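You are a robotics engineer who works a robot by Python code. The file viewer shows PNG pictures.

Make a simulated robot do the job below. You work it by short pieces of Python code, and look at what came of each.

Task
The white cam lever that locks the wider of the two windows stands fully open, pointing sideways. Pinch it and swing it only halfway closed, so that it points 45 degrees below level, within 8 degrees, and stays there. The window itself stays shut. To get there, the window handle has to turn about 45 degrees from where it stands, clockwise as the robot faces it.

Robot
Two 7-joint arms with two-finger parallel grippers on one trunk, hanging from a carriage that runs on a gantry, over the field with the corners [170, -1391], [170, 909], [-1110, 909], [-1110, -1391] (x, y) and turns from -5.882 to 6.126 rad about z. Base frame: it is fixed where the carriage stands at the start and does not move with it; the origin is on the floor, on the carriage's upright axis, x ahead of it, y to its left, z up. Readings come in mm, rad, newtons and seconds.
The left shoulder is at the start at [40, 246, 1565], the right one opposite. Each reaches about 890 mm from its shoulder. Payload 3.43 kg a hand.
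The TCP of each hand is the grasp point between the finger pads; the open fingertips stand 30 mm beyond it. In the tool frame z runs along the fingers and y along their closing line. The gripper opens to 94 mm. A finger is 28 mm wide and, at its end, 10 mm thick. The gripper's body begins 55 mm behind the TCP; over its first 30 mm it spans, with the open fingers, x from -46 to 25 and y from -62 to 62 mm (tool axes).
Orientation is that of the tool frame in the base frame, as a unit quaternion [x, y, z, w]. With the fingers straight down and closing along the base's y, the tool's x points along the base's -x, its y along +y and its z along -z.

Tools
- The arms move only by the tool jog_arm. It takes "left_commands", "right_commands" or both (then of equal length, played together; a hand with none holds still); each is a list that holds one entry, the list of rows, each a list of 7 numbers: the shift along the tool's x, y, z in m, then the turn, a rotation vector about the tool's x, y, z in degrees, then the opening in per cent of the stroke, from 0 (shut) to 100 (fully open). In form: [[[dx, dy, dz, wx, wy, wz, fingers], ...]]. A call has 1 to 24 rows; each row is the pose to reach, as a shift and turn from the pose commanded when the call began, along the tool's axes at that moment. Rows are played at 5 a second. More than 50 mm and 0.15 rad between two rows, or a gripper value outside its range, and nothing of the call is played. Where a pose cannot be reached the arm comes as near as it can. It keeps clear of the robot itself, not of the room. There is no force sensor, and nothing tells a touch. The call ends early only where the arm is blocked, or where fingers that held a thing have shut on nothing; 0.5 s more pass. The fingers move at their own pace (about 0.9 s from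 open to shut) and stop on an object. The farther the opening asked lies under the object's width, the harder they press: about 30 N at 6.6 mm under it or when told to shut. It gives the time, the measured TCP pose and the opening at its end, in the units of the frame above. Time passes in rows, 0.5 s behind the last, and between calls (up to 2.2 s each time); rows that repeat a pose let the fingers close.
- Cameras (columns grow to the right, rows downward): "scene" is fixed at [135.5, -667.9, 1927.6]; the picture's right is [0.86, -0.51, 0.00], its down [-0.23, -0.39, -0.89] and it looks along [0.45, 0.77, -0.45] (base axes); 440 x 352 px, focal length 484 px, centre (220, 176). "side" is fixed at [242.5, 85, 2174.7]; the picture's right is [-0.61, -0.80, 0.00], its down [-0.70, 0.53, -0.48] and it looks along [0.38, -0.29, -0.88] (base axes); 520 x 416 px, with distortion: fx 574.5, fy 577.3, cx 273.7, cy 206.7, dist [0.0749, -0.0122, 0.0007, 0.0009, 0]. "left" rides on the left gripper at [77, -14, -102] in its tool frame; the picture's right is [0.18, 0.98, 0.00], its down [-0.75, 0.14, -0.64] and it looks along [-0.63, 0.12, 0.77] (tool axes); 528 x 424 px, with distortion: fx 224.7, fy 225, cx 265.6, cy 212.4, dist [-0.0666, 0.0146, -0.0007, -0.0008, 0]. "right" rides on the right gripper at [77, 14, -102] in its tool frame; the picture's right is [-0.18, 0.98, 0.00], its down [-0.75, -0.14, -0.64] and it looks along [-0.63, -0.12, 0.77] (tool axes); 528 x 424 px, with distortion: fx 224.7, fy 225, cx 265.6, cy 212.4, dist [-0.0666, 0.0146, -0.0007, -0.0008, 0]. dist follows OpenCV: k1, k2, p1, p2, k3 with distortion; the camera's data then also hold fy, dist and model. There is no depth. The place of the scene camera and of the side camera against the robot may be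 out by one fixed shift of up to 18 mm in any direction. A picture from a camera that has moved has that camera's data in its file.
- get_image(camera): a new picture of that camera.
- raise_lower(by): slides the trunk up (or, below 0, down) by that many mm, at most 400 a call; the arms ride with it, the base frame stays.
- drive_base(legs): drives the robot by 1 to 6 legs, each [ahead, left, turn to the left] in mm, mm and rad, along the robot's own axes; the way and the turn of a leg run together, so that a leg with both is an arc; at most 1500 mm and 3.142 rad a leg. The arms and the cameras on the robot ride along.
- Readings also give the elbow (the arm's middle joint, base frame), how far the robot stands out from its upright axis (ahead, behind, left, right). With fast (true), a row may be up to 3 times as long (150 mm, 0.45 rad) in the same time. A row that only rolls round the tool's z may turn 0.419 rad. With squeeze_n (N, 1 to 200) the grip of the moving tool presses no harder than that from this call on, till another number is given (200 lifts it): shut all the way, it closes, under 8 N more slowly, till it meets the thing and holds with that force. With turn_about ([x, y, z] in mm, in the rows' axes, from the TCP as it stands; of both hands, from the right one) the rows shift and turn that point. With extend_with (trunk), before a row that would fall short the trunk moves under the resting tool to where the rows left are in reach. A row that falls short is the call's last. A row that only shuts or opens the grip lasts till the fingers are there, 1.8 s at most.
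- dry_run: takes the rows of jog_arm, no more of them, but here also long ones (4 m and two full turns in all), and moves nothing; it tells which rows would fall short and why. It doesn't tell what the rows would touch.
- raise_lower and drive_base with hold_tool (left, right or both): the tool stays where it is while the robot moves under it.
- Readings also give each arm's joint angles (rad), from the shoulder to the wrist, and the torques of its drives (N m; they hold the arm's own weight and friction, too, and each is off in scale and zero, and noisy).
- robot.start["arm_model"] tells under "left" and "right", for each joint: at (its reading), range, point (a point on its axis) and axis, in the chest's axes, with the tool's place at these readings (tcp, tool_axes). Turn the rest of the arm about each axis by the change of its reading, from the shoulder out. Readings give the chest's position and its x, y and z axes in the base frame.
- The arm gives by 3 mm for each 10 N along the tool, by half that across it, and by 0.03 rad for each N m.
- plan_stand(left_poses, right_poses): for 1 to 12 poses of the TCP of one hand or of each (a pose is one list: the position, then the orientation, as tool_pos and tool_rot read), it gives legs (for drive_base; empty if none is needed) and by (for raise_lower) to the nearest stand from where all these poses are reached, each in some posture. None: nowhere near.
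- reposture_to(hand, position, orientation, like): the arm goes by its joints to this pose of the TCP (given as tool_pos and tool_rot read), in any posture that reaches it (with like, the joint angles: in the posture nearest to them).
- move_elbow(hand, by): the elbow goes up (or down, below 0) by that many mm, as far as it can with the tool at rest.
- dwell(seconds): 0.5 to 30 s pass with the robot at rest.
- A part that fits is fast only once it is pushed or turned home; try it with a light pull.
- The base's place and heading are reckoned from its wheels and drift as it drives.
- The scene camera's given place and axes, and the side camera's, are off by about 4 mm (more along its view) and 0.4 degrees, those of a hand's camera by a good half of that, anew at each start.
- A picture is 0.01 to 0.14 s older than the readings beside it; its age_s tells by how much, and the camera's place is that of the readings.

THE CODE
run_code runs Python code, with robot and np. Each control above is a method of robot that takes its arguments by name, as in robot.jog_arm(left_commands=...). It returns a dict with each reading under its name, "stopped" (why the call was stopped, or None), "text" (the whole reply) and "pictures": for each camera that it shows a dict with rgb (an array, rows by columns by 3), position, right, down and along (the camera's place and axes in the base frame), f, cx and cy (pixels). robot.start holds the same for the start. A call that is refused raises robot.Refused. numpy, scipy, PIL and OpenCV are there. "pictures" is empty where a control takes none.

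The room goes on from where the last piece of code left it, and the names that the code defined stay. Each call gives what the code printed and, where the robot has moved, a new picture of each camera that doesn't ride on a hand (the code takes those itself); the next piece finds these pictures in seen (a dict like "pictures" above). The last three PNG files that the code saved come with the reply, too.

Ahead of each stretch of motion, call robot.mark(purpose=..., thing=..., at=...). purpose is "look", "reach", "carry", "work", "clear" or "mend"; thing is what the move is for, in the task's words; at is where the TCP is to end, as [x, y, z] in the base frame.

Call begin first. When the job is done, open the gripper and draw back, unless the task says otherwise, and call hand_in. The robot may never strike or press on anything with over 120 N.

Request:
begin()

```text
The code runs in /workdir/runs/start0.
t: 0.0
left_tool_pos: [442.7, 134.3, 1673.9]
left_tool_rot: [0.0, 1.0, 0.0, 0.0]
left_width: 94.0
left_joint angles: [2.787, 0.168, -2.321, 1.484, -1.459, 1.199, 2.456]
left_joint torques: [12.76, 2.51, 3.61, -6.16, 0.08, 0.08, -0.01]
left_elbow: [176.0, 279.4, 1871.6]
right_tool_pos: [500.4, -348.9, 1000.9]
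right_tool_rot: [0.0, 1.0, 0.0, 0.0]
right_width: 94.0
right_joint angles: [0.239, 0.061, 0.222, 1.262, -0.091, -1.508, -0.138]
right_joint torques: [13.85, 3.92, 0.92, 8.14, 0.1, -0.1, -0.01]
right_elbow: [147.9, -272.4, 1241.6]
trunk travel left (down, up): [-718.0, 63.0]
robot x, y, heading: [-0.0, -0.9, 0.002]
stands out: [546.0, 94.0, 359.0, 410.0]
chest position: [0.4, -0.1, 1564.0]
chest axes: [[1.0, 0.0, 0.0], [0.0, 1.0, 0.0], [0.0, 0.0, 1.0]]
at 0 s; pictures: scene, side
```

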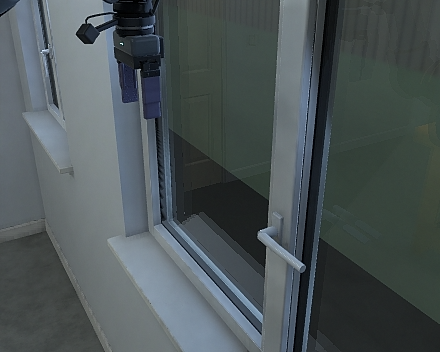

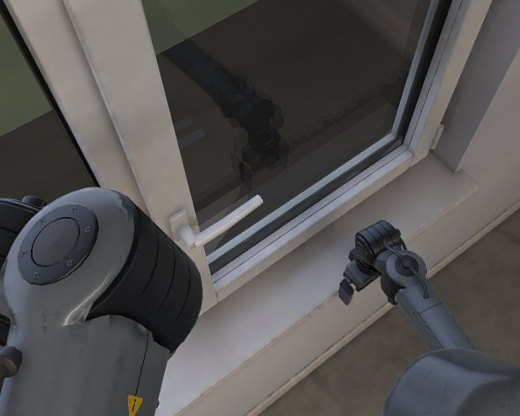

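```python
from PIL import Image
import cv2
print(robot.start.keys())
print(robot.start['arm_model'])
P={}
for c in ['scene','side','left','right']:
    r=robot.get_image(camera=c)
    P[c]=r['pictures'][c]
    print(c,{k:v for k,v in P[c].items() if k!='rgb'})
def save(img,name,s=2):
    im=Image.fromarray(np.asarray(img).astype(np.uint8)); im=im.resize((int(im.width*s),int(im.height*s)),Image.LANCZOS); im.save(name)
save(P['scene']['rgb'],'scene.png',3)
save(P['side']['rgb'],'side.png',2.5)
save(np.hstack([P['left']['rgb'],P['right']['rgb']]),'hands.png',1.6)
```

```text
dict_keys(['stopped', 'text', 't', 'left_tool_pos', 'left_tool_rot', 'left_width', 'left_joint angles', 'left_joint torques', 'left_elbow', 'right_tool_pos', 'right_tool_rot', 'right_width', 'right_joint angles', 'right_joint torques', 'right_elbow', 'trunk travel left (down, up)', 'robot x, y, heading', 'stands out', 'chest position', 'chest axes', 'pictures', 'arm_model'])
{'left': {'at': [2.78694, 0.16842, -2.32146, 1.48266, -1.45997, 1.19887, 2.45498], 'range': [[-1.15192, 2.96706], [-0.40143, 2.56563], [-2.56563, 2.56563], [0.03491, 2.51327], [-1.46608, 1.46608], [-2.00713, 2.00713], [-3.00197, 3.00197]], 'point': [[40.0, 173.2, 0.0], [40.0, 246.2, 0.0], [74.8, 263.2, 94.0], [177.3, 280.4, 309.4], [387.0, 88.5, 327.2], [443.3, 134.7, 298.8], [443.3, 134.7, 243.8]], 'axis': [[0.0, -1.0, 0.0], [-0.9378, 0.0, 0.3473], [-0.3424, -0.1676, -0.9245], [0.6461, 0.6724, -0.3612], [-0.281, -0.2304, -0.9316], [-0.6339, 0.7735, -0.0001], [-0.0001, 0.0001, 1.0]], 'slides': [False, False, False, False, False, False, False], 'tcp': [443.3, 134.7, 108.8], 'tool_axes': [[-1.0, 0.0, -0.0001], [0.0, 1.0, -0.0001], [0.0001, -0.0001, -1.0]]}, 'right': {'at': [0.23894, 0.06039, 0.22166, 1.26222, -0.09146, -1.50831, -0.13823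], 'range': [[-1.15192, 2.96706], [-0.40143, 2.56563], [-2.56563, 2.56563], [0.03491, 2.51327], [-1.46608, 1.46608], [-2.00713, 2.00713], [-3.00197, 3.00197]], 'point': [[40.0, -173.2, 0.0], [40.0, -246.2, 0.0], [64.0, -252.3, -98.6], [149.6, -273.5, -320.9], [422.7, -337.5, -369.8], [500.0, -348.3, -374.7], [500.0, -348.3, -429.7]], 'axis': [[0.0, -1.0, 0.0], [-0.9716, 0.0, -0.2366], [0.2362, -0.0603, -0.9698], [-0.2275, -0.9738, 0.0051], [-0.0618, 0.0092, -0.998], [-0.1379, -0.9904, -0.0006], [0.0, 0.0006, -1.0]], 'slides': [False, False, False, False, False, False, False], 'tcp': [500.0, -348.2, -564.7], 'tool_axes': [[-1.0, 0.0001, 0.0], [0.0001, 1.0, 0.0006], [0.0, 0.0006, -1.0]]}}
scene {'position': array([ 135.5, -667.9, 1927.6]), 'right': array([ 0.8623, -0.5064,  0.    ]), 'down': array([-0.2261, -0.385 , -0.8948]), 'along': array([ 0.4531,  0.7716, -0.4465]), 'f': 483.6, 'cx': 220.0, 'cy': 176.0, 'age_s': 0.095}
side {'position': array([ 242.5,   85. , 2174.7]), 'right': array([-0.6062, -0.7953,  0.    ]), 'down': array([-0.6962,  0.5306, -0.4835]), 'along': array([ 0.3846, -0.2931, -0.8753]), 'f': 574.5, 'cx': 273.7, 'cy': 206.7, 'fy': 577.3, 'dist': array([ 0.0749, -0.0122,  0.0007,  0.0009,  0.    ]), 'model': 'radial', 'age_s': 0.102}
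left {'position': array([ 366.5,  120.3, 1774.6]), 'right': array([-0.1861,  0.9825, -0.0012]), 'down': array([0.7526, 0.1434, 0.6427]), 'along': array([ 0.6316,  0.1187, -0.7662]), 'f': 224.7, 'cx': 265.6, 'cy': 212.4, 'fy': 225.0, 'dist': array([-0.0666,  0.0146, -0.0007, -0.0008,  0.    ]), 'model': 'radial', 'age_s': 0.099}
right {'position': array([ 423.2, -334.1, 1103. ]), 'right': array([1.840e-01, 9.829e-01, 1.000e-04]), 'down': array([ 0.7537, -0.1411,  0.6419]), 'along': array([ 0.631 , -0.118 , -0.7668]), 'f': 224.7, 'cx': 265.6, 'cy': 212.4, 'fy': 225.0, 'dist': array([-0.0666,  0.0146, -0.0007, -0.0008,  0.    ]), 'model': 'radial', 'age_s': 0.081}
at 0 s; pictures: scene.png, side.png, hands.png
```

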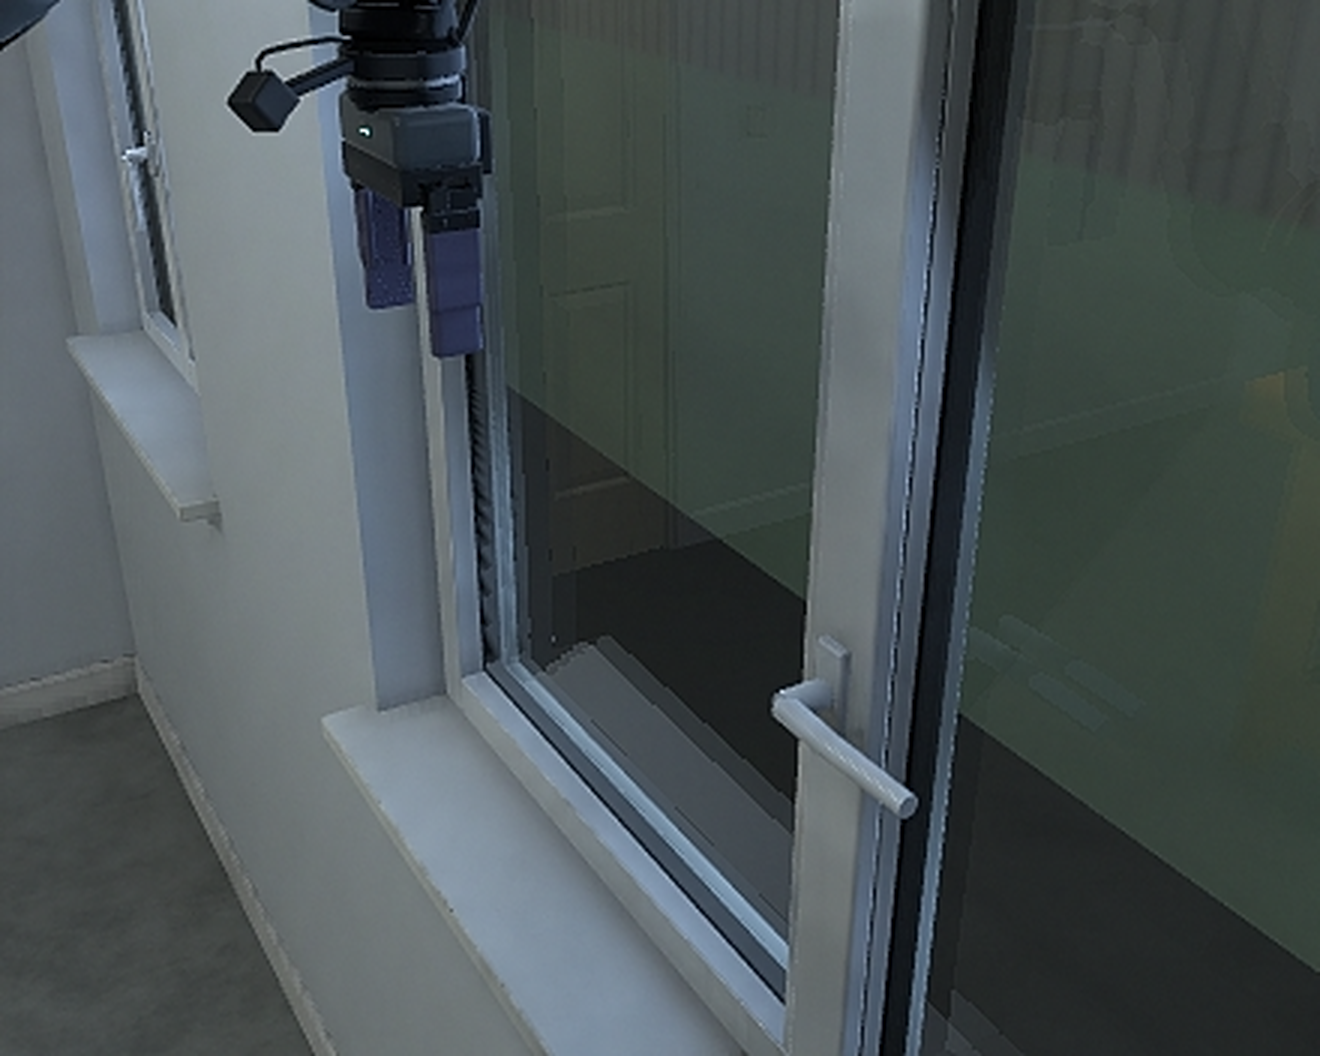

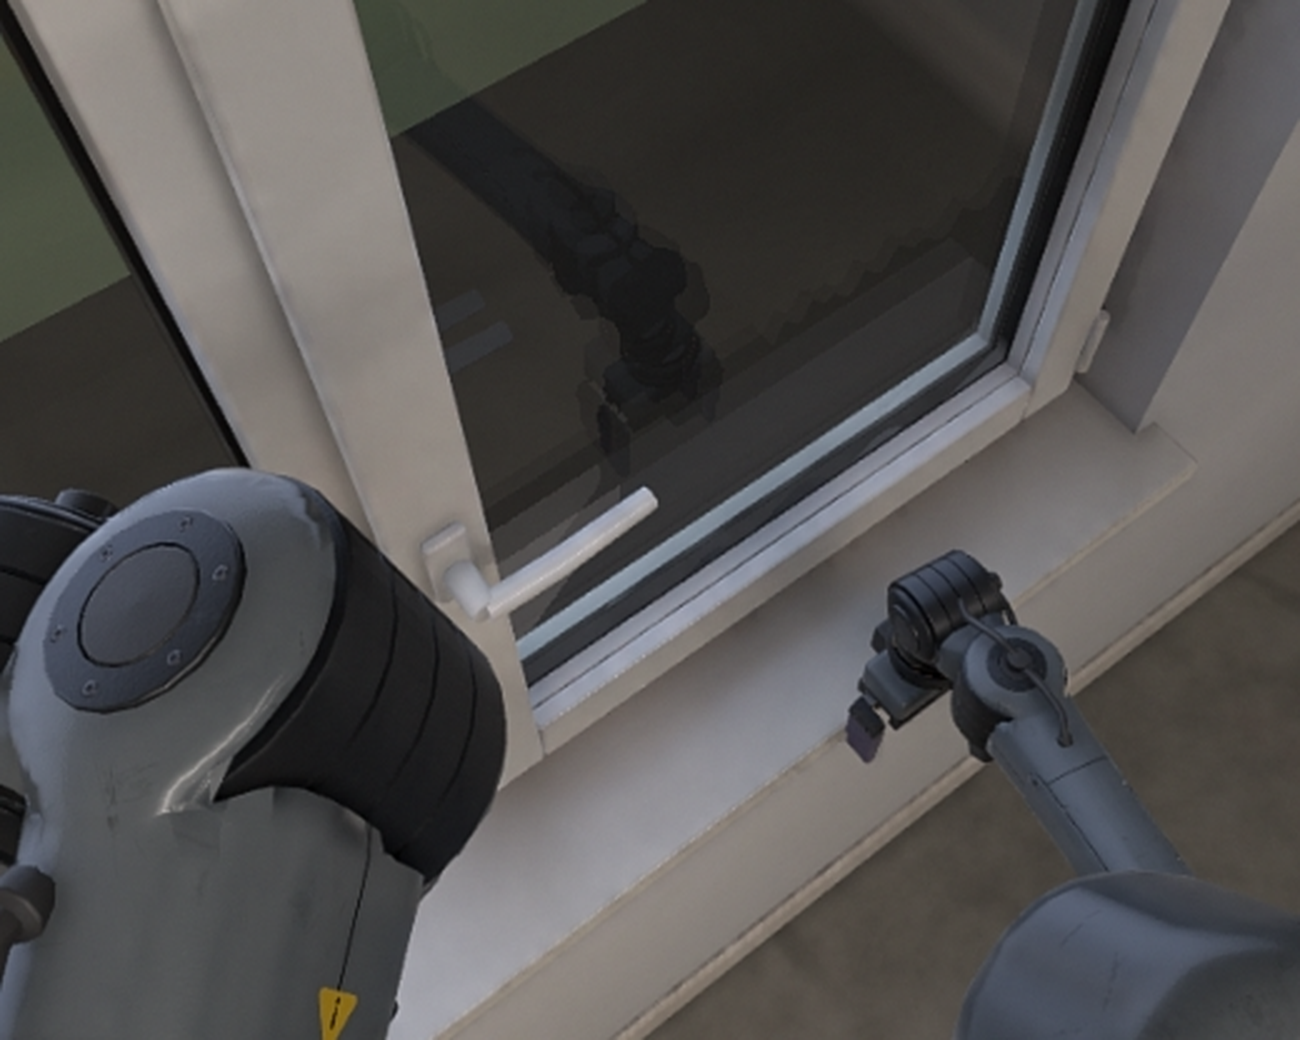

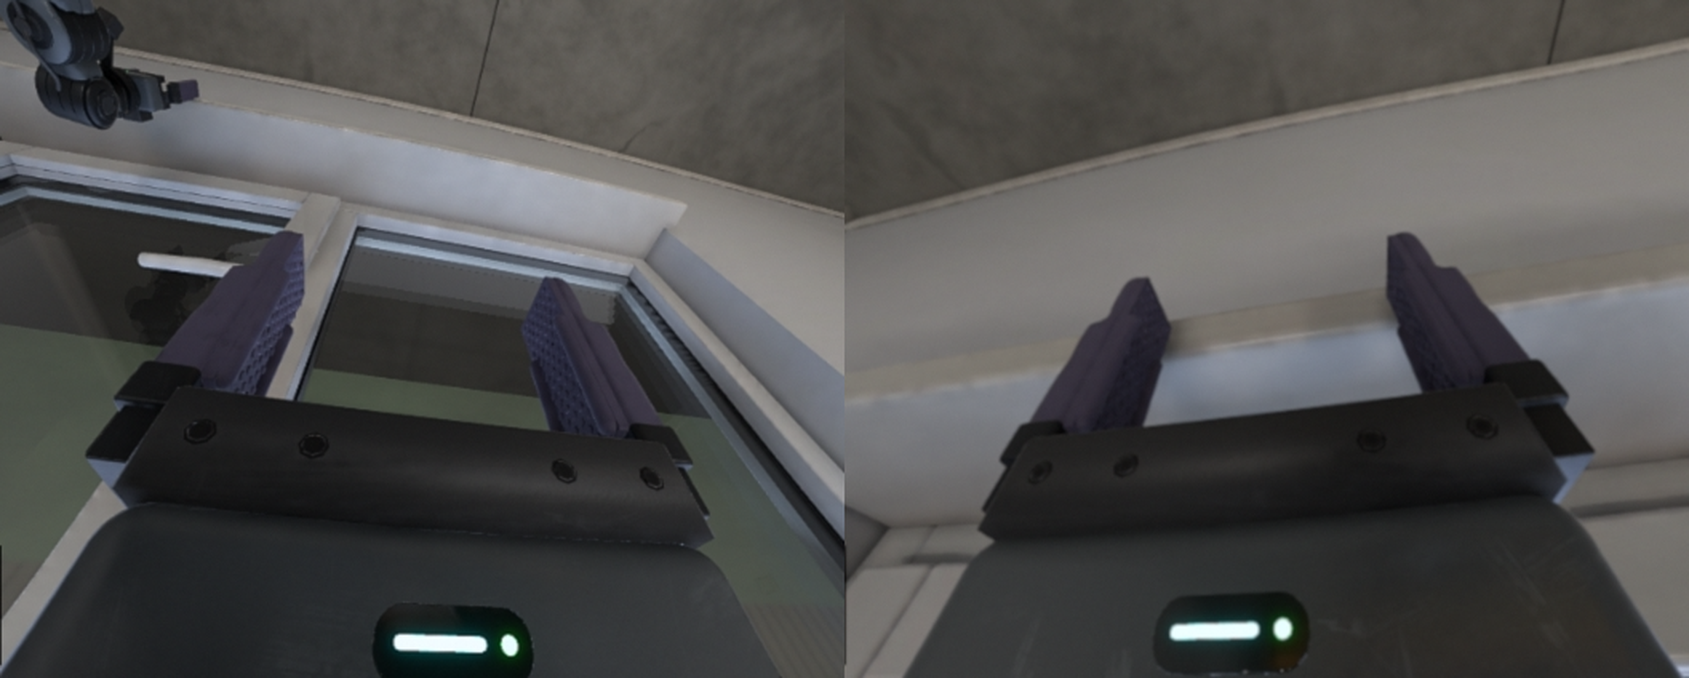

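```python
def crop(img,x0,y0,x1,y1,s,name,gain=1.0):
    a=np.clip(np.asarray(img)[y0:y1,x0:x1].astype(float)*gain,0,255).astype(np.uint8)
    a=cv2.resize(a,None,fx=s,fy=s,interpolation=cv2.INTER_CUBIC)
    a=np.ascontiguousarray(a)
    for x in range((x0+9)//10*10,x1,10):
        X=int((x-x0+0.5)*s); cv2.line(a,(X,0),(X,8),(255,255,0),1); cv2.putText(a,str(x),(X-12,22),cv2.FONT_HERSHEY_SIMPLEX,0.4,(255,255,0),1)
    for y in range((y0+9)//10*10,y1,10):
        Y=int((y-y0+0.5)*s); cv2.line(a,(0,Y),(8,Y),(255,255,0),1); cv2.putText(a,str(y),(10,Y+4),cv2.FONT_HERSHEY_SIMPLEX,0.4,(255,255,0),1)
    Image.fromarray(a).save(name)
def avg(c,n=6):
    L=[robot.get_image(camera=c)['pictures'][c] for _ in range(n)]
    p=dict(L[-1]); p['rgb']=np.mean([l['rgb'].astype(float) for l in L],0).round().astype(np.uint8); return p
for c in ['scene','side','left']: P[c]=avg(c)
crop(P['scene']['rgb'],240,200,320,285,12,'a.png',1.5)
crop(P['side']['rgb'],160,180,280,265,10,'b.png',1.2)
crop(P['left']['rgb'],70,120,210,200,8,'c.png',1.4)
```

```text
at 0 s; pictures: a.png, b.png, c.png
```

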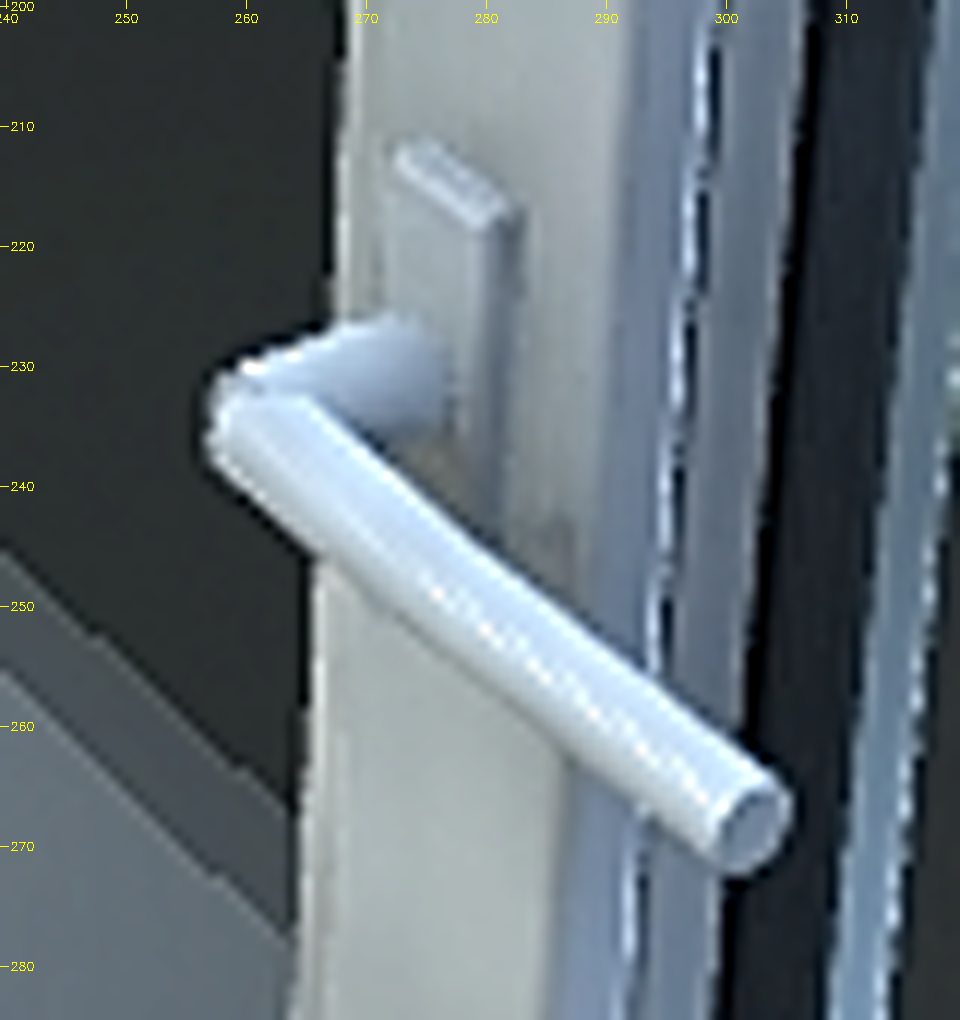

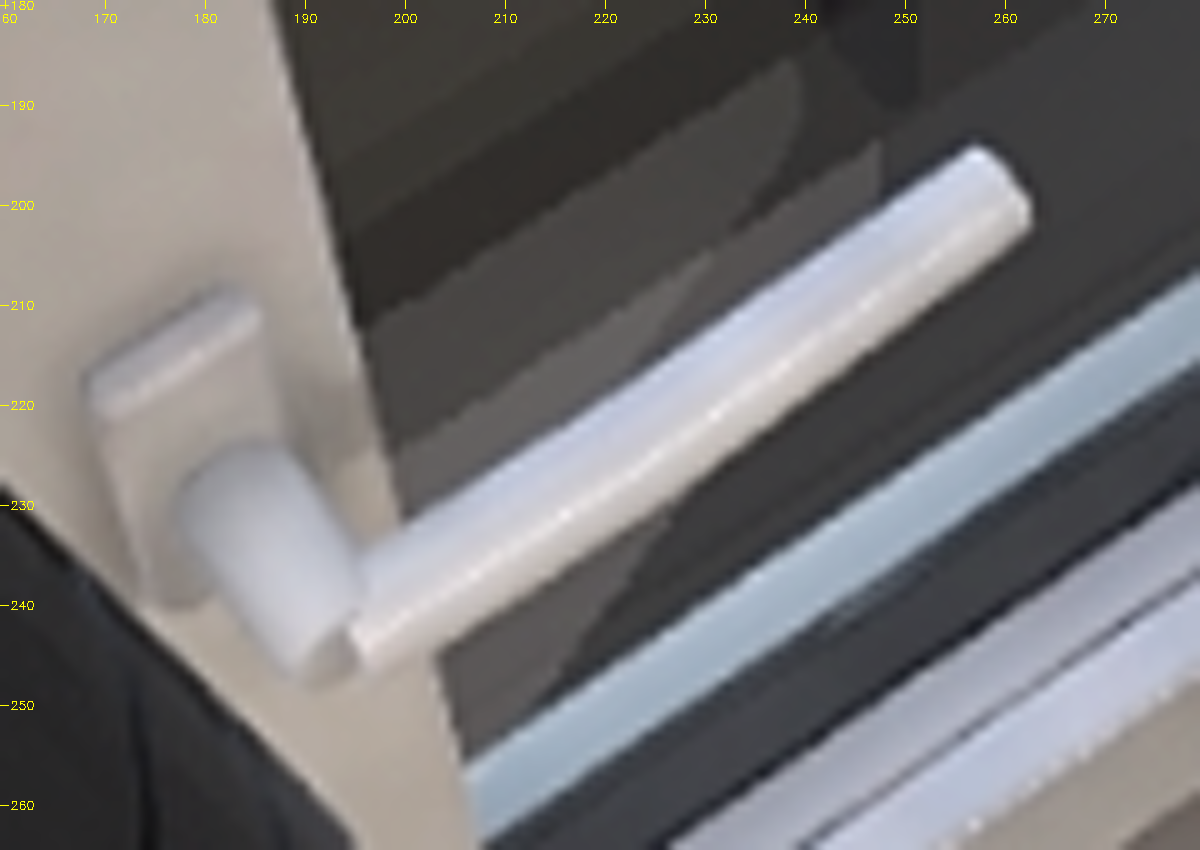

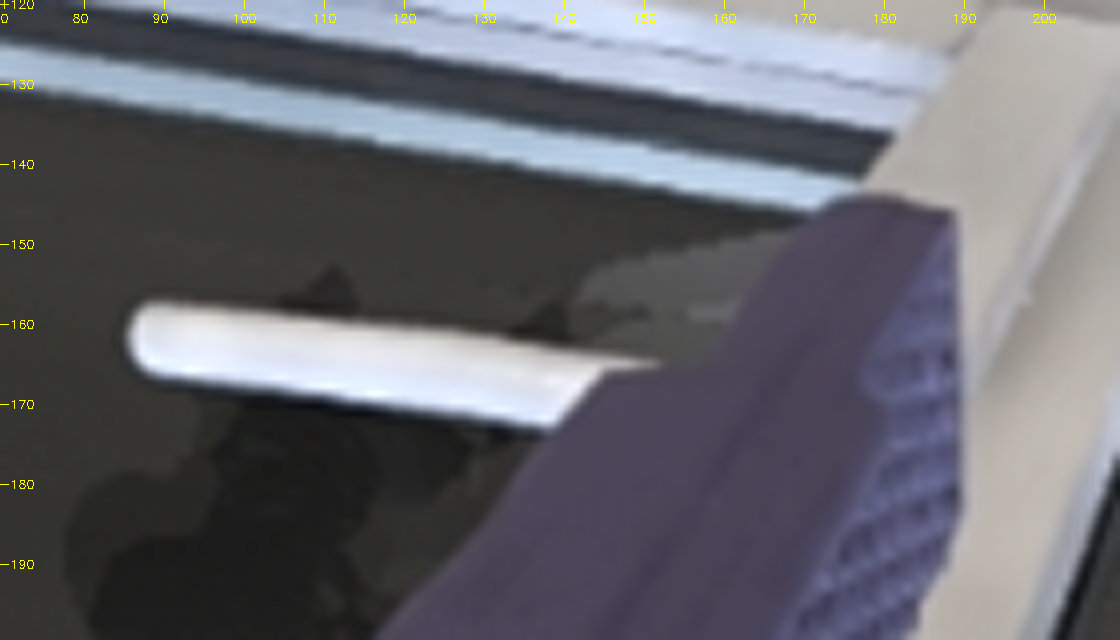

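```python
def KD(p):
    K=np.array([[p['f'],0,p['cx']],[0,p.get('fy',p['f']),p['cy']],[0,0,1.]]); D=np.array(p.get('dist',np.zeros(5)),float); return K,D
def ray(p,u,v):
    K,D=KD(p)
    x,y=cv2.undistortPoints(np.array([[[u,v]]],float),K,D)[0,0]
    d=p['right']*x+p['down']*y+p['along']; return np.array(p['position'],float),d/np.linalg.norm(d)
def proj(p,X):
    K,D=KD(p); X=np.atleast_2d(X)-p['position']
    c=np.stack([X@p['right'],X@p['down'],X@p['along']],1)
    return cv2.projectPoints(c,np.zeros(3),np.zeros(3),K,D)[0][:,0]
def tri(*rs):
    A=np.zeros((3,3));b=np.zeros(3)
    for o,d in rs:
        M=np.eye(3)-np.outer(d,d);A+=M;b+=M@o
    X=np.linalg.solve(A,b)
    return X.round(1),[round(float(np.linalg.norm(np.cross(X-o,d))),1) for o,d in rs]
def hit(r,ax,val):
    o,d=r; return (o+d*(val-o[ax])/d[ax]).round(1)
S,D_,L=P['scene'],P['side'],P['left']
print('tip',tri(ray(S,302,268.3),ray(D_,260,197.5)))
print('tip3',tri(ray(S,302,268.3),ray(D_,260,197.5),ray(L,87,162)))
print('neck front',tri(ray(S,259.5,234.5),ray(D_,192.5,244.5)))
print('neck base',tri(ray(S,273,230.5),ray(D_,183,229)))
print('plate top L',tri(ray(S,272.3,213),ray(D_,170,221.5)))
print('plate top R',tri(ray(S,280,218.5),ray(D_,185.5,212)))
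# sill in the left camera and scene
print('sill corner L',tri(ray(S,323/3,719/3),ray(L,686/1.6,205/1.6)))
print('reveal corner L',tri(ray(S,379/3,711/3),ray(L,665/1.6,229/1.6)))
print('right tcp in side',proj(D_,[[500.4,-348.9+47,971],[500.4,-348.9,1001]]))
print('left fingertips in scene',proj(S,[[442.7-14,134.3-57,1644],[442.7+14,134.3-57,1644],[442.7-14,134.3+47,1644],[442.7+14,134.3+47,1644]]))
crop(S['rgb'],100,40,180,130,10,'a.png',2)
crop(D_['rgb'],325,210,425,315,10,'b.png',1.8)
```

```text
tip (array([ 598.4, -160.9, 1416.9]), [2.2, 2.2])
tip3 (array([ 599.7, -161. , 1418.3]), [4.1, 0.5, 3.7])
neck front (array([ 595.7,  -36.7, 1415.9]), [2.0, 2.0])
neck base (array([ 625.1,  -39.3, 1416.6]), [1.7, 1.7])
plate top L (array([ 631. ,  -26.2, 1447.2]), [1.5, 1.5])
plate top R (array([ 630. ,  -51.8, 1448.6]), [1.3, 1.3])
sill corner L (array([520.5, 766.2, 961.8]), [3.4, 3.4])
reveal corner L (array([584.2, 752.3, 959.7]), [3.1, 3.1])
right tcp in side [[342.62353179 296.89995598]
 [360.49572775 279.57609587]]
left fingertips in scene [[147.82392948 118.37800239]
 [162.68761938 115.6270018 ]
 [126.3121718  102.26443584]
 [140.18401735  99.97190496]]
at 0 s; pictures: a.png, b.png
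```

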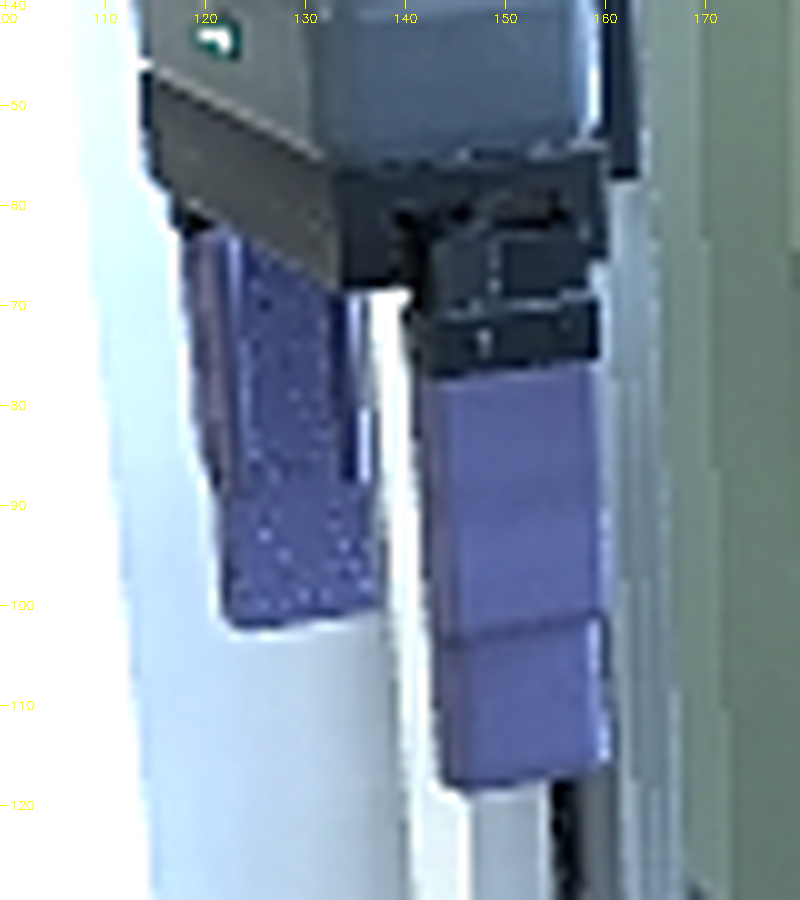

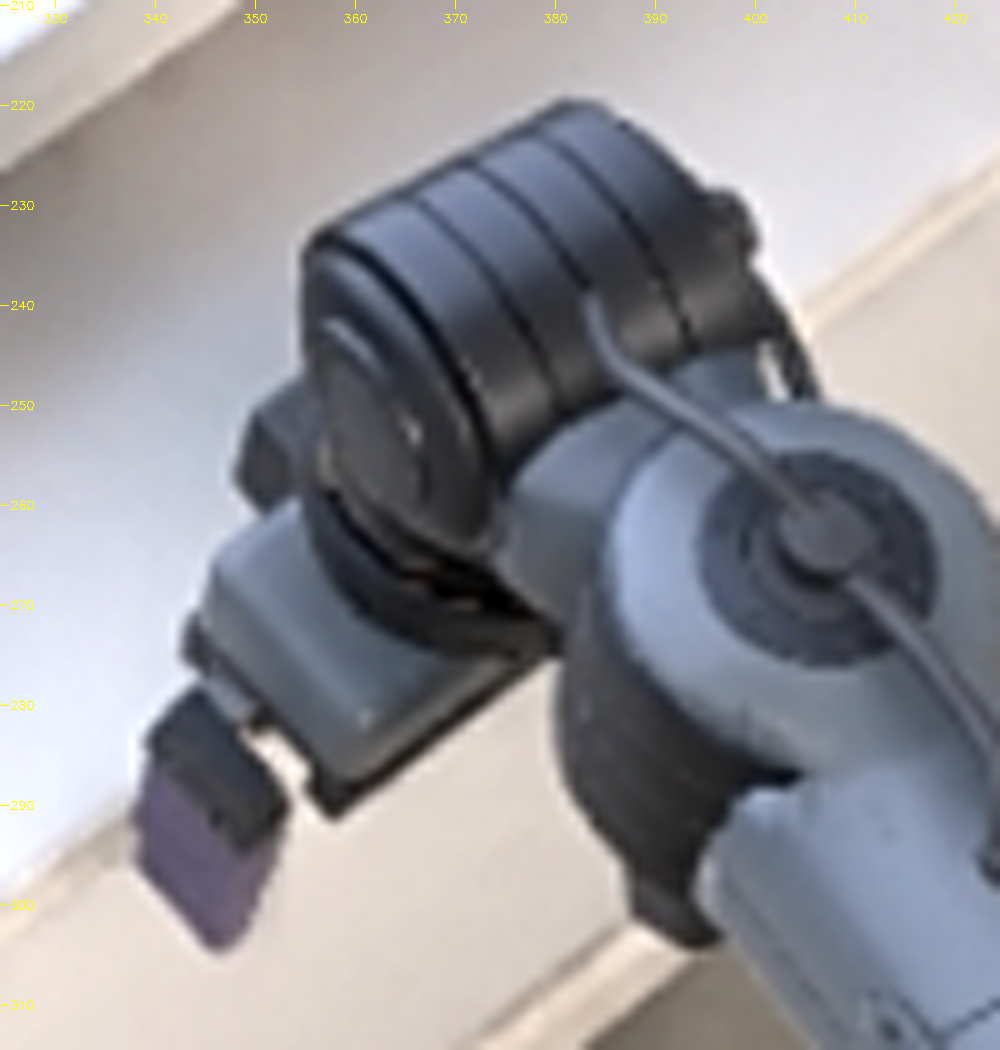

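```python
from scipy.spatial.transform import Rotation as Rot, Slerp
print('near sill ends',hit(ray(S,323/3,719/3),2,960),hit(ray(D_,1197/2.5,463/2.5),2,960))
print('far sill ends',hit(ray(S,180/3,508/3),2,960),hit(ray(S,68/3,340/3),2,960))
print('sill edge',hit(ray(S,550/3,1050/3),2,960),hit(ray(D_,440/2.5,1036/2.5),2,960))
def Rx(deg): return Rot.from_rotvec([np.radians(deg),0,0])
Rg=Rot.from_matrix(np.array([[0,-1,0],[0,0,-1],[1,0,0]],float).T)
print(Rg.as_matrix(),Rg.as_quat())
def rows_from(p0,R0,poses):
    out=[]
    for p,R,g in poses:
        d=R0.inv().apply(np.array(p,float)-p0)/1000; w=np.degrees((R0.inv()*R).as_rotvec())
        out.append([*map(float,d),*map(float,w),float(g)])
    return out
st=robot.start
p0=np.array(st['right_tool_pos']);R0=Rot.from_quat(st['right_tool_rot'])
pre=np.array([530,-119,1417.])
def ease(n,a=0.2):
    t=np.linspace(0,1,1001); v=np.minimum(1,np.minimum(t/a,(1-t)/a)); s=np.cumsum(v); s=(s-s[0])/(s[-1]-s[0])
    return np.interp(np.arange(1,n+1)/n,t,s)
sl=Slerp([0,1],Rot.concatenate([R0,Rg]))
c1=p0+[-10,40,160]; c2=pre+[-45,-50,-80]
poses=[]
for s in ease(19):
    p=(1-s)**3*p0+3*(1-s)**2*s*c1+3*(1-s)*s*s*c2+s**3*pre
    poses.append((p,sl(s),100-35*s))
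rows=rows_from(p0,R0,poses)
print(np.round([p for p,_,_ in poses]))
print(robot.dry_run(right_commands=[rows])['text'])
piv=np.array([595,-39,1417.]); g=np.array([595,-119,1417.])
ps=poses[1::2]+[poses[-1],(g,Rg,65)]+[(piv+Rx(a).apply(g-piv),Rx(a)*Rg,0) for a in (15,30,45)]
ps.append((ps[-1][0]-[100,0,0],ps[-1][1],65))
print(robot.dry_run(right_commands=[rows_from(p0,R0,ps)])['text'])
```

```text
near sill ends [517.9 769.9 960. ] [ 520.3 -756.2  960. ]
far sill ends [ 516.4 1436.9  960. ] [ 517.6 2341.7  960. ]
sill edge [521.3 177.6 960. ] [519.8 119.1 960. ]
[[ 0.  0.  1.]
 [-1.  0.  0.]
 [ 0. -1.  0.]] [ 0.5 -0.5  0.5 -0.5]
[[ 500. -348. 1005.]
 [ 499. -344. 1018.]
 [ 498. -338. 1039.]
 [ 497. -327. 1068.]
 [ 495. -313. 1100.]
 [ 494. -298. 1132.]
 [ 494. -282. 1163.]
 [ 494. -265. 1194.]
 [ 494. -247. 1224.]
 [ 495. -228. 1254.]
 [ 497. -210. 1282.]
 [ 500. -192. 1309.]
 [ 504. -175. 1334.]
 [ 508. -159. 1357.]
 [ 514. -144. 1379.]
 [ 520. -132. 1397.]
 [ 526. -124. 1408.]
 [ 529. -120. 1415.]
 [ 530. -119. 1417.]]
every row is in reach
every row is in reach
at 0 s; pictures: scene, side
```

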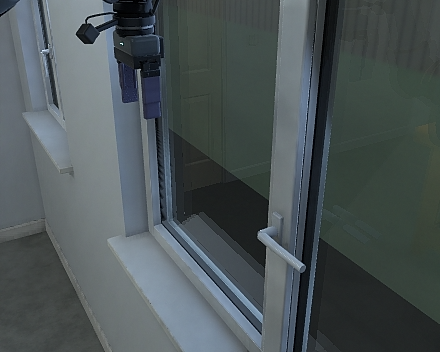

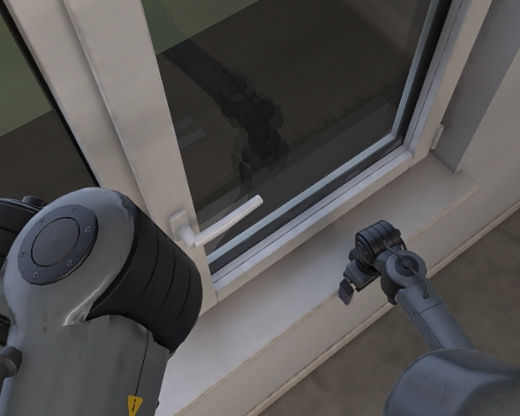

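```python
robot.mark(purpose="reach",thing="white cam lever of the wider window",at=[595,-119,1417])
r=robot.jog_arm(right_commands=[rows]); print(r['text'])
cmd_p,cmd_R=pre.copy(),Rg
R1=avg('right'); S1=avg('scene'); D1=avg('side')
save(R1['rgb'],'a.png',2.5)
print({k:v for k,v in R1.items() if k!='rgb'})
```

```text
t: 4.2
left_tool_pos: [442.7, 134.2, 1673.9]
left_tool_rot: [0.0, 1.0, 0.0, 0.0]
left_width: 94.0
left_joint angles: [2.787, 0.168, -2.321, 1.484, -1.459, 1.199, 2.456]
left_joint torques: [12.92, 3.11, 3.8, -6.29, 0.09, 0.11, 0.04]
left_elbow: [176.0, 279.4, 1871.6]
right_tool_pos: [530.8, -118.3, 1416.6]
right_tool_rot: [-0.5, 0.502, -0.498, 0.5]
right_width: 62.1
right_joint angles: [1.648, 0.581, -1.927, 2.217, -1.042, -1.707, 1.337]
right_joint torques: [16.48, 0.46, 9.43, 0.05, 0.34, -0.93, -0.02]
right_elbow: [339.5, -409.4, 1577.1]
right joints allow a turn about the tool's z of: [2.094, -4.363]
trunk travel left (down, up): [-718.0, 63.0]
robot x, y, heading: [-0.0, -0.9, 0.002]
stands out: [560.0, 94.0, 359.0, 482.0]
chest position: [0.4, -0.1, 1564.0]
chest axes: [[1.0, 0.0, 0.0], [0.0, 1.0, 0.0], [0.0, 0.0, 1.0]]
{'position': array([ 428.3, -194.5, 1402.1]), 'right': array([-0.0022,  0.1858, -0.9826]), 'down': array([-0.6419,  0.7532,  0.1438]), 'along': array([0.7668, 0.631 , 0.1177]), 'f': 224.7, 'cx': 265.6, 'cy': 212.4, 'fy': 225.0, 'dist': array([-0.0666,  0.0146, -0.0007, -0.0008,  0.    ]), 'model': 'radial', 'age_s': 0.084}
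at 4 s; pictures: scene, side, a.png
```

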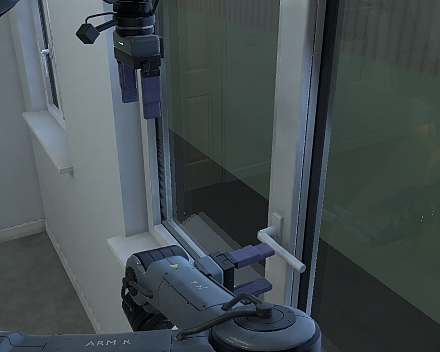

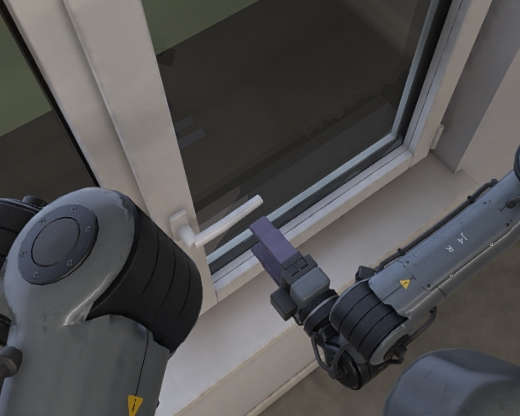

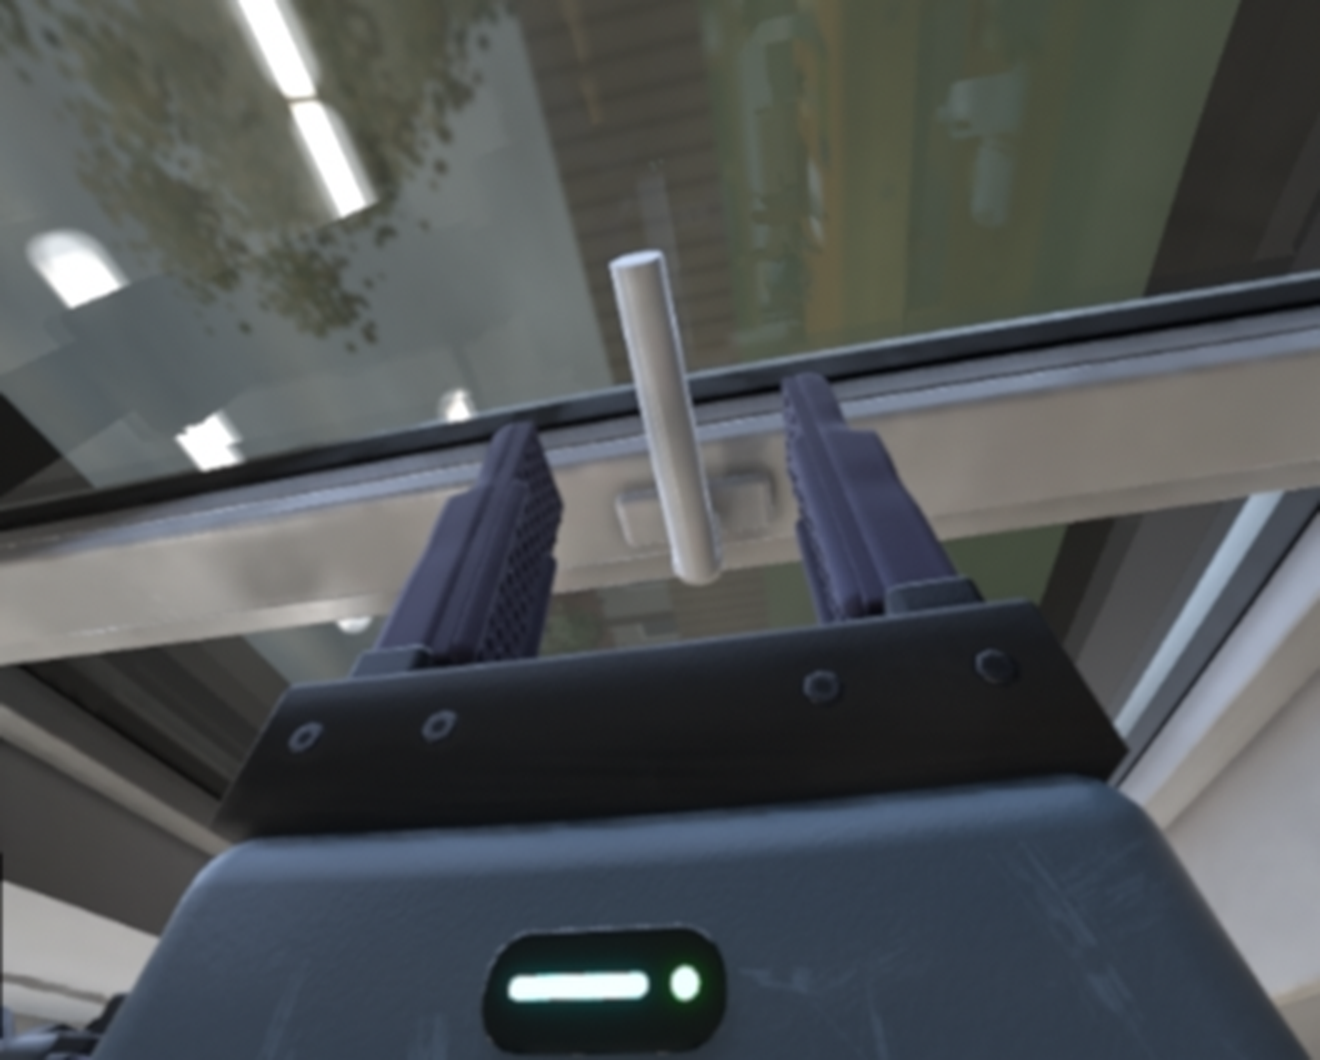

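```python
crop(R1['rgb'],190,90,345,245,7,'a.png',1.3)
crop(S1['rgb'],220,205,320,305,10,'b.png',1.8)
crop(D1['rgb'],165,185,320,300,8,'c.png',1.4)
print(proj(R1,[[598.4,-160.9,1416.9],[595.7,-38,1416],[631,-26.2,1447.2],[630,-51.8,1448.6]]))
T=np.array(r['right_tool_pos'])
pts=[T+[30,14,41],T+[30,-14,41],T+[30,14,31],T+[30,-14,31],T+[30,14,-31],T+[30,-14,-31],T+[30,-14,-41]]
for nm,p in (('scene',S1),('side',D1),('right',R1)): print(nm,proj(p,pts).round(1).tolist())
```

```text
[[253.05819248  94.47682477]
 [280.37366482 224.60767923]
 [254.24438217 215.04244334]
 [247.98345972 198.64190917]]
scene [[267.0, 238.0], [276.6, 246.1], [266.7, 242.8], [276.3, 251.0], [265.2, 271.6], [274.5, 280.1], [274.2, 284.7]]
side [[243.5, 224.4], [259.5, 213.7], [243.8, 227.6], [259.6, 217.0], [245.6, 246.3], [260.5, 236.1], [260.6, 239.0]]
right [[213.9, 200.0], [200.1, 166.6], [226.9, 197.9], [214.5, 163.9], [312.3, 184.5], [309.7, 147.2], [325.8, 144.5]]
at 4 s; pictures: a.png, b.png, c.png
```

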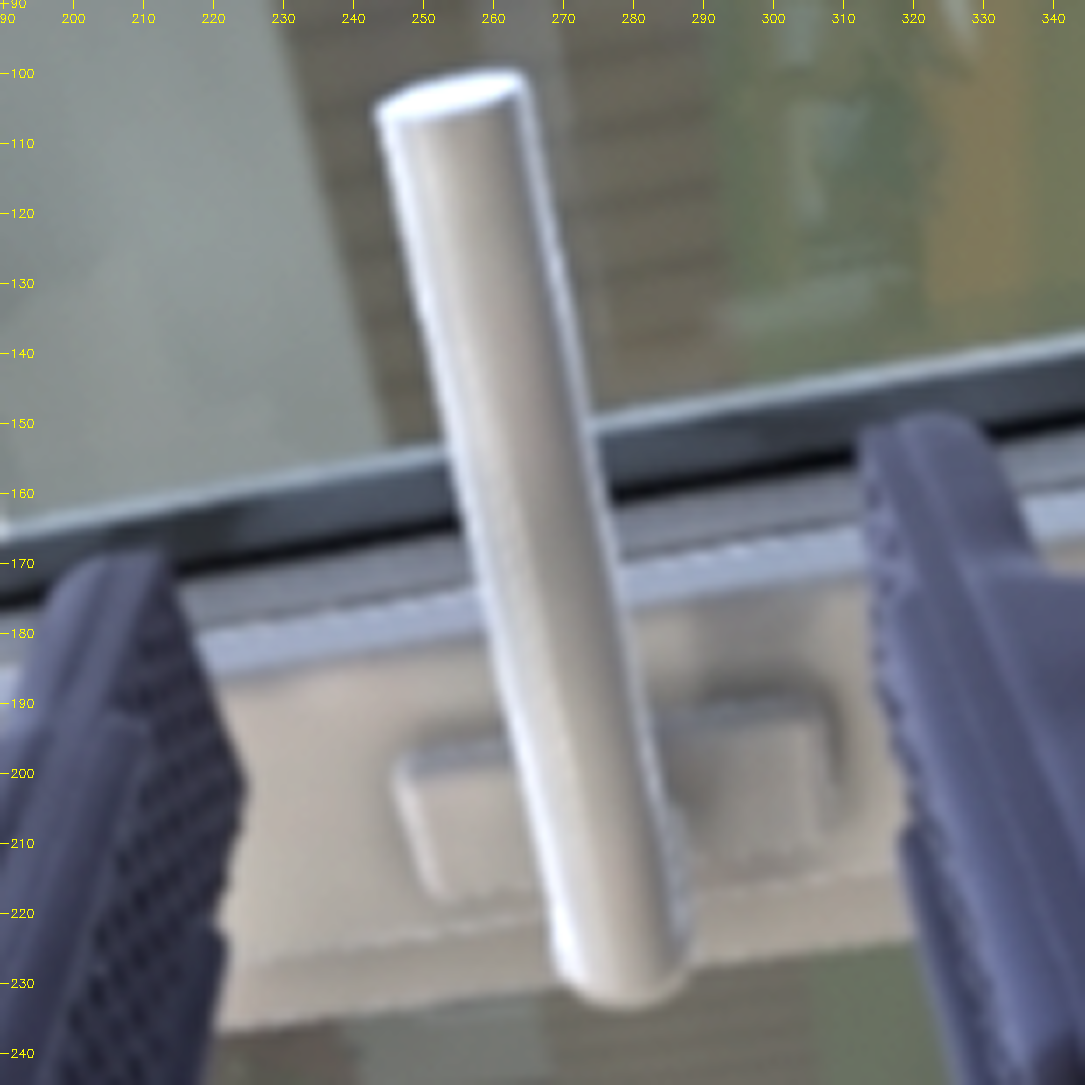

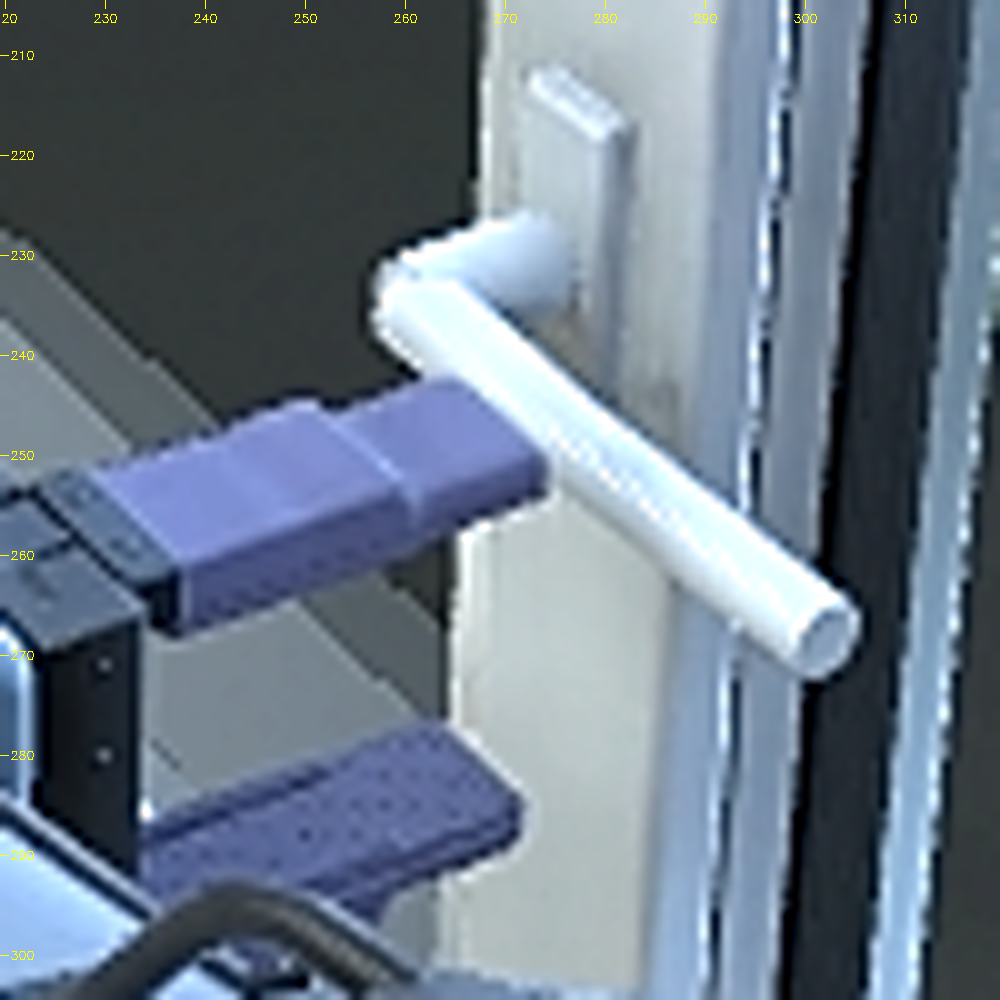

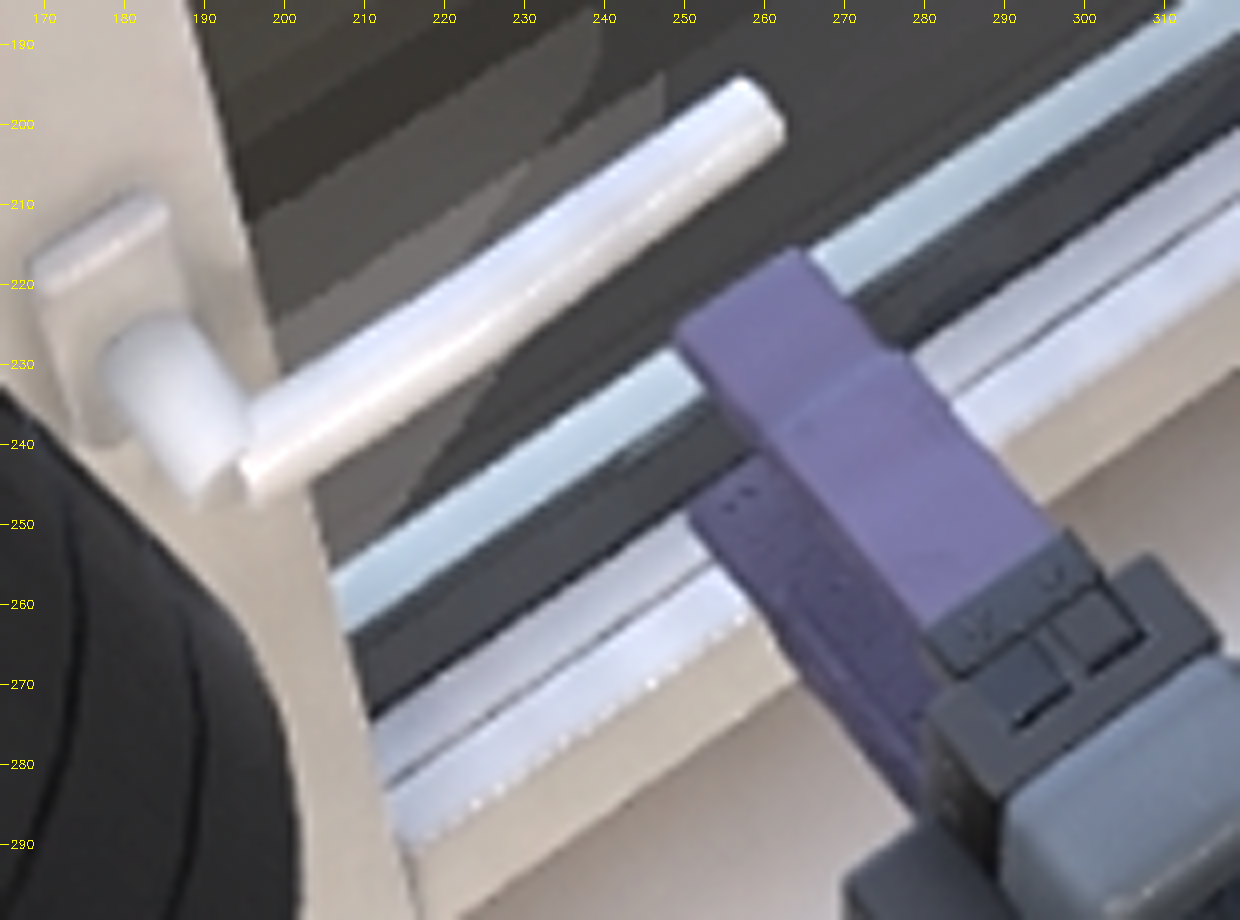

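```python
oS=np.array([-1.7,4.0]);oD=np.array([4.7,1.4]);oR=np.array([0,3.3])
def t3(s,d,rr,k=1):
    rs=[]
    if s: rs.append(ray(S1,*(np.array(s)-oS)))
    if d: rs.append(ray(D1,*(np.array(d)-oD)))
    if rr: rs+= [ray(R1,*(np.array(rr)-k*oR))]*2
    return tri(*rs)
for k in (1,0):
    print('tip',t3((302,268.3),(260,197.5),(254,103.3),k))
    print('neck front',t3((259.5,234.5),(192.5,244.5),(278.5,226),k))
    print('plate TL',t3((272.3,213),(170,221.5),(251,218.5),k))
    print('plate TR',t3((280,218.5),(185.5,212),(246,201),k))
print('2cam tip',t3((302,268.3),(260,197.5),None),'neck',t3((259.5,234.5),(192.5,244.5),None),t3((273,230.5),(183,229),None))
for uv in [(251,218.5),(246,201),(307,192),(309,210)]: print(hit(ray(R1,*(np.array(uv)-oR)),0,637))
```

```text
tip (array([ 605.2, -155.9, 1418. ]), [1.2, 1.6, 0.4, 0.4])
neck front (array([ 602.7,  -32.9, 1418.5]), [2.3, 0.2, 1.2, 1.2])
plate TL (array([ 636. ,  -22.3, 1452.1]), [0.3, 0.4, 0.3, 0.3])
plate TR (array([ 636.1,  -48.2, 1452.1]), [1.0, 0.8, 0.8, 0.8])
tip (array([ 604.9, -154.7, 1418.4]), [0.7, 2.5, 1.2, 1.2])
neck front (array([ 601.3,  -31.7, 1419. ]), [0.4, 1.3, 0.5, 0.5])
plate TL (array([ 634.5,  -20.8, 1452.7]), [2.3, 1.3, 1.7, 1.7])
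plate TR (array([ 634.8,  -46.7, 1452.7]), [1.1, 0.8, 0.9, 0.9])
2cam tip (array([ 604.6, -156.3, 1419.4]), [1.2, 1.2]) neck (array([ 601.2,  -32.3, 1419.9]), [0.7, 0.7]) (array([ 630.7,  -34.9, 1420.7]), [0.3, 0.3])
[ 637.   -21.7 1452.5]
[ 637.   -48.6 1452.2]
[ 637.   -47.9 1382.3]
[ 637.   -21.7 1381.8]
at 4 s; pictures: none, as the robot has not moved
```

```python
g=np.array([599,-119,1418.]); piv=np.array([599,-35,1418.])
robot.mark(purpose="reach",thing="white cam lever of the wider window",at=g.tolist())
poses=[(cmd_p+(g-cmd_p)*s,Rg,65-10*s) for s in ease(5,0.35)]+[(g,Rg,0)]
r=robot.jog_arm(right_commands=[rows_from(cmd_p,cmd_R,poses)]); print(r['text'])
cmd_p=g.copy()
R2=avg('right',3); D2=avg('side',3)
save(R2['rgb'],'a.png',2); crop(D2['rgb'],150,160,320,300,6,'b.png',1.3)
```

```text
t: 6.5
left_tool_pos: [442.8, 134.4, 1673.9]
left_tool_rot: [0.0, 1.0, 0.0, 0.0]
left_width: 94.0
left_joint angles: [2.787, 0.169, -2.321, 1.484, -1.459, 1.199, 2.456]
left_joint torques: [12.8, 2.45, 3.47, -6.42, 0.06, 0.07, -0.01]
left_elbow: [175.3, 281.6, 1872.4]
right_tool_pos: [598.9, -119.5, 1418.3]
right_tool_rot: [-0.5, 0.501, -0.499, 0.5]
right_width: 20.7
right_joint angles: [1.953, 0.305, -2.292, 1.993, -1.061, -1.461, 1.745]
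right_joint torques: [18.49, 0.88, 7.28, -1.66, -0.31, -0.92, 0.04]
right_elbow: [353.5, -326.8, 1669.0]
right joints allow a turn about the tool's z of: [2.269, -5.061]
trunk travel left (down, up): [-718.0, 63.0]
robot x, y, heading: [-0.0, -0.9, 0.002]
stands out: [629.0, 94.0, 359.0, 400.0]
chest position: [0.5, 0.0, 1564.0]
chest axes: [[1.0, 0.0001, 0.0001], [-0.0001, 1.0, 0.0001], [-0.0001, -0.0001, 1.0]]
at 7 s; pictures: scene, side, a.png, b.png
```

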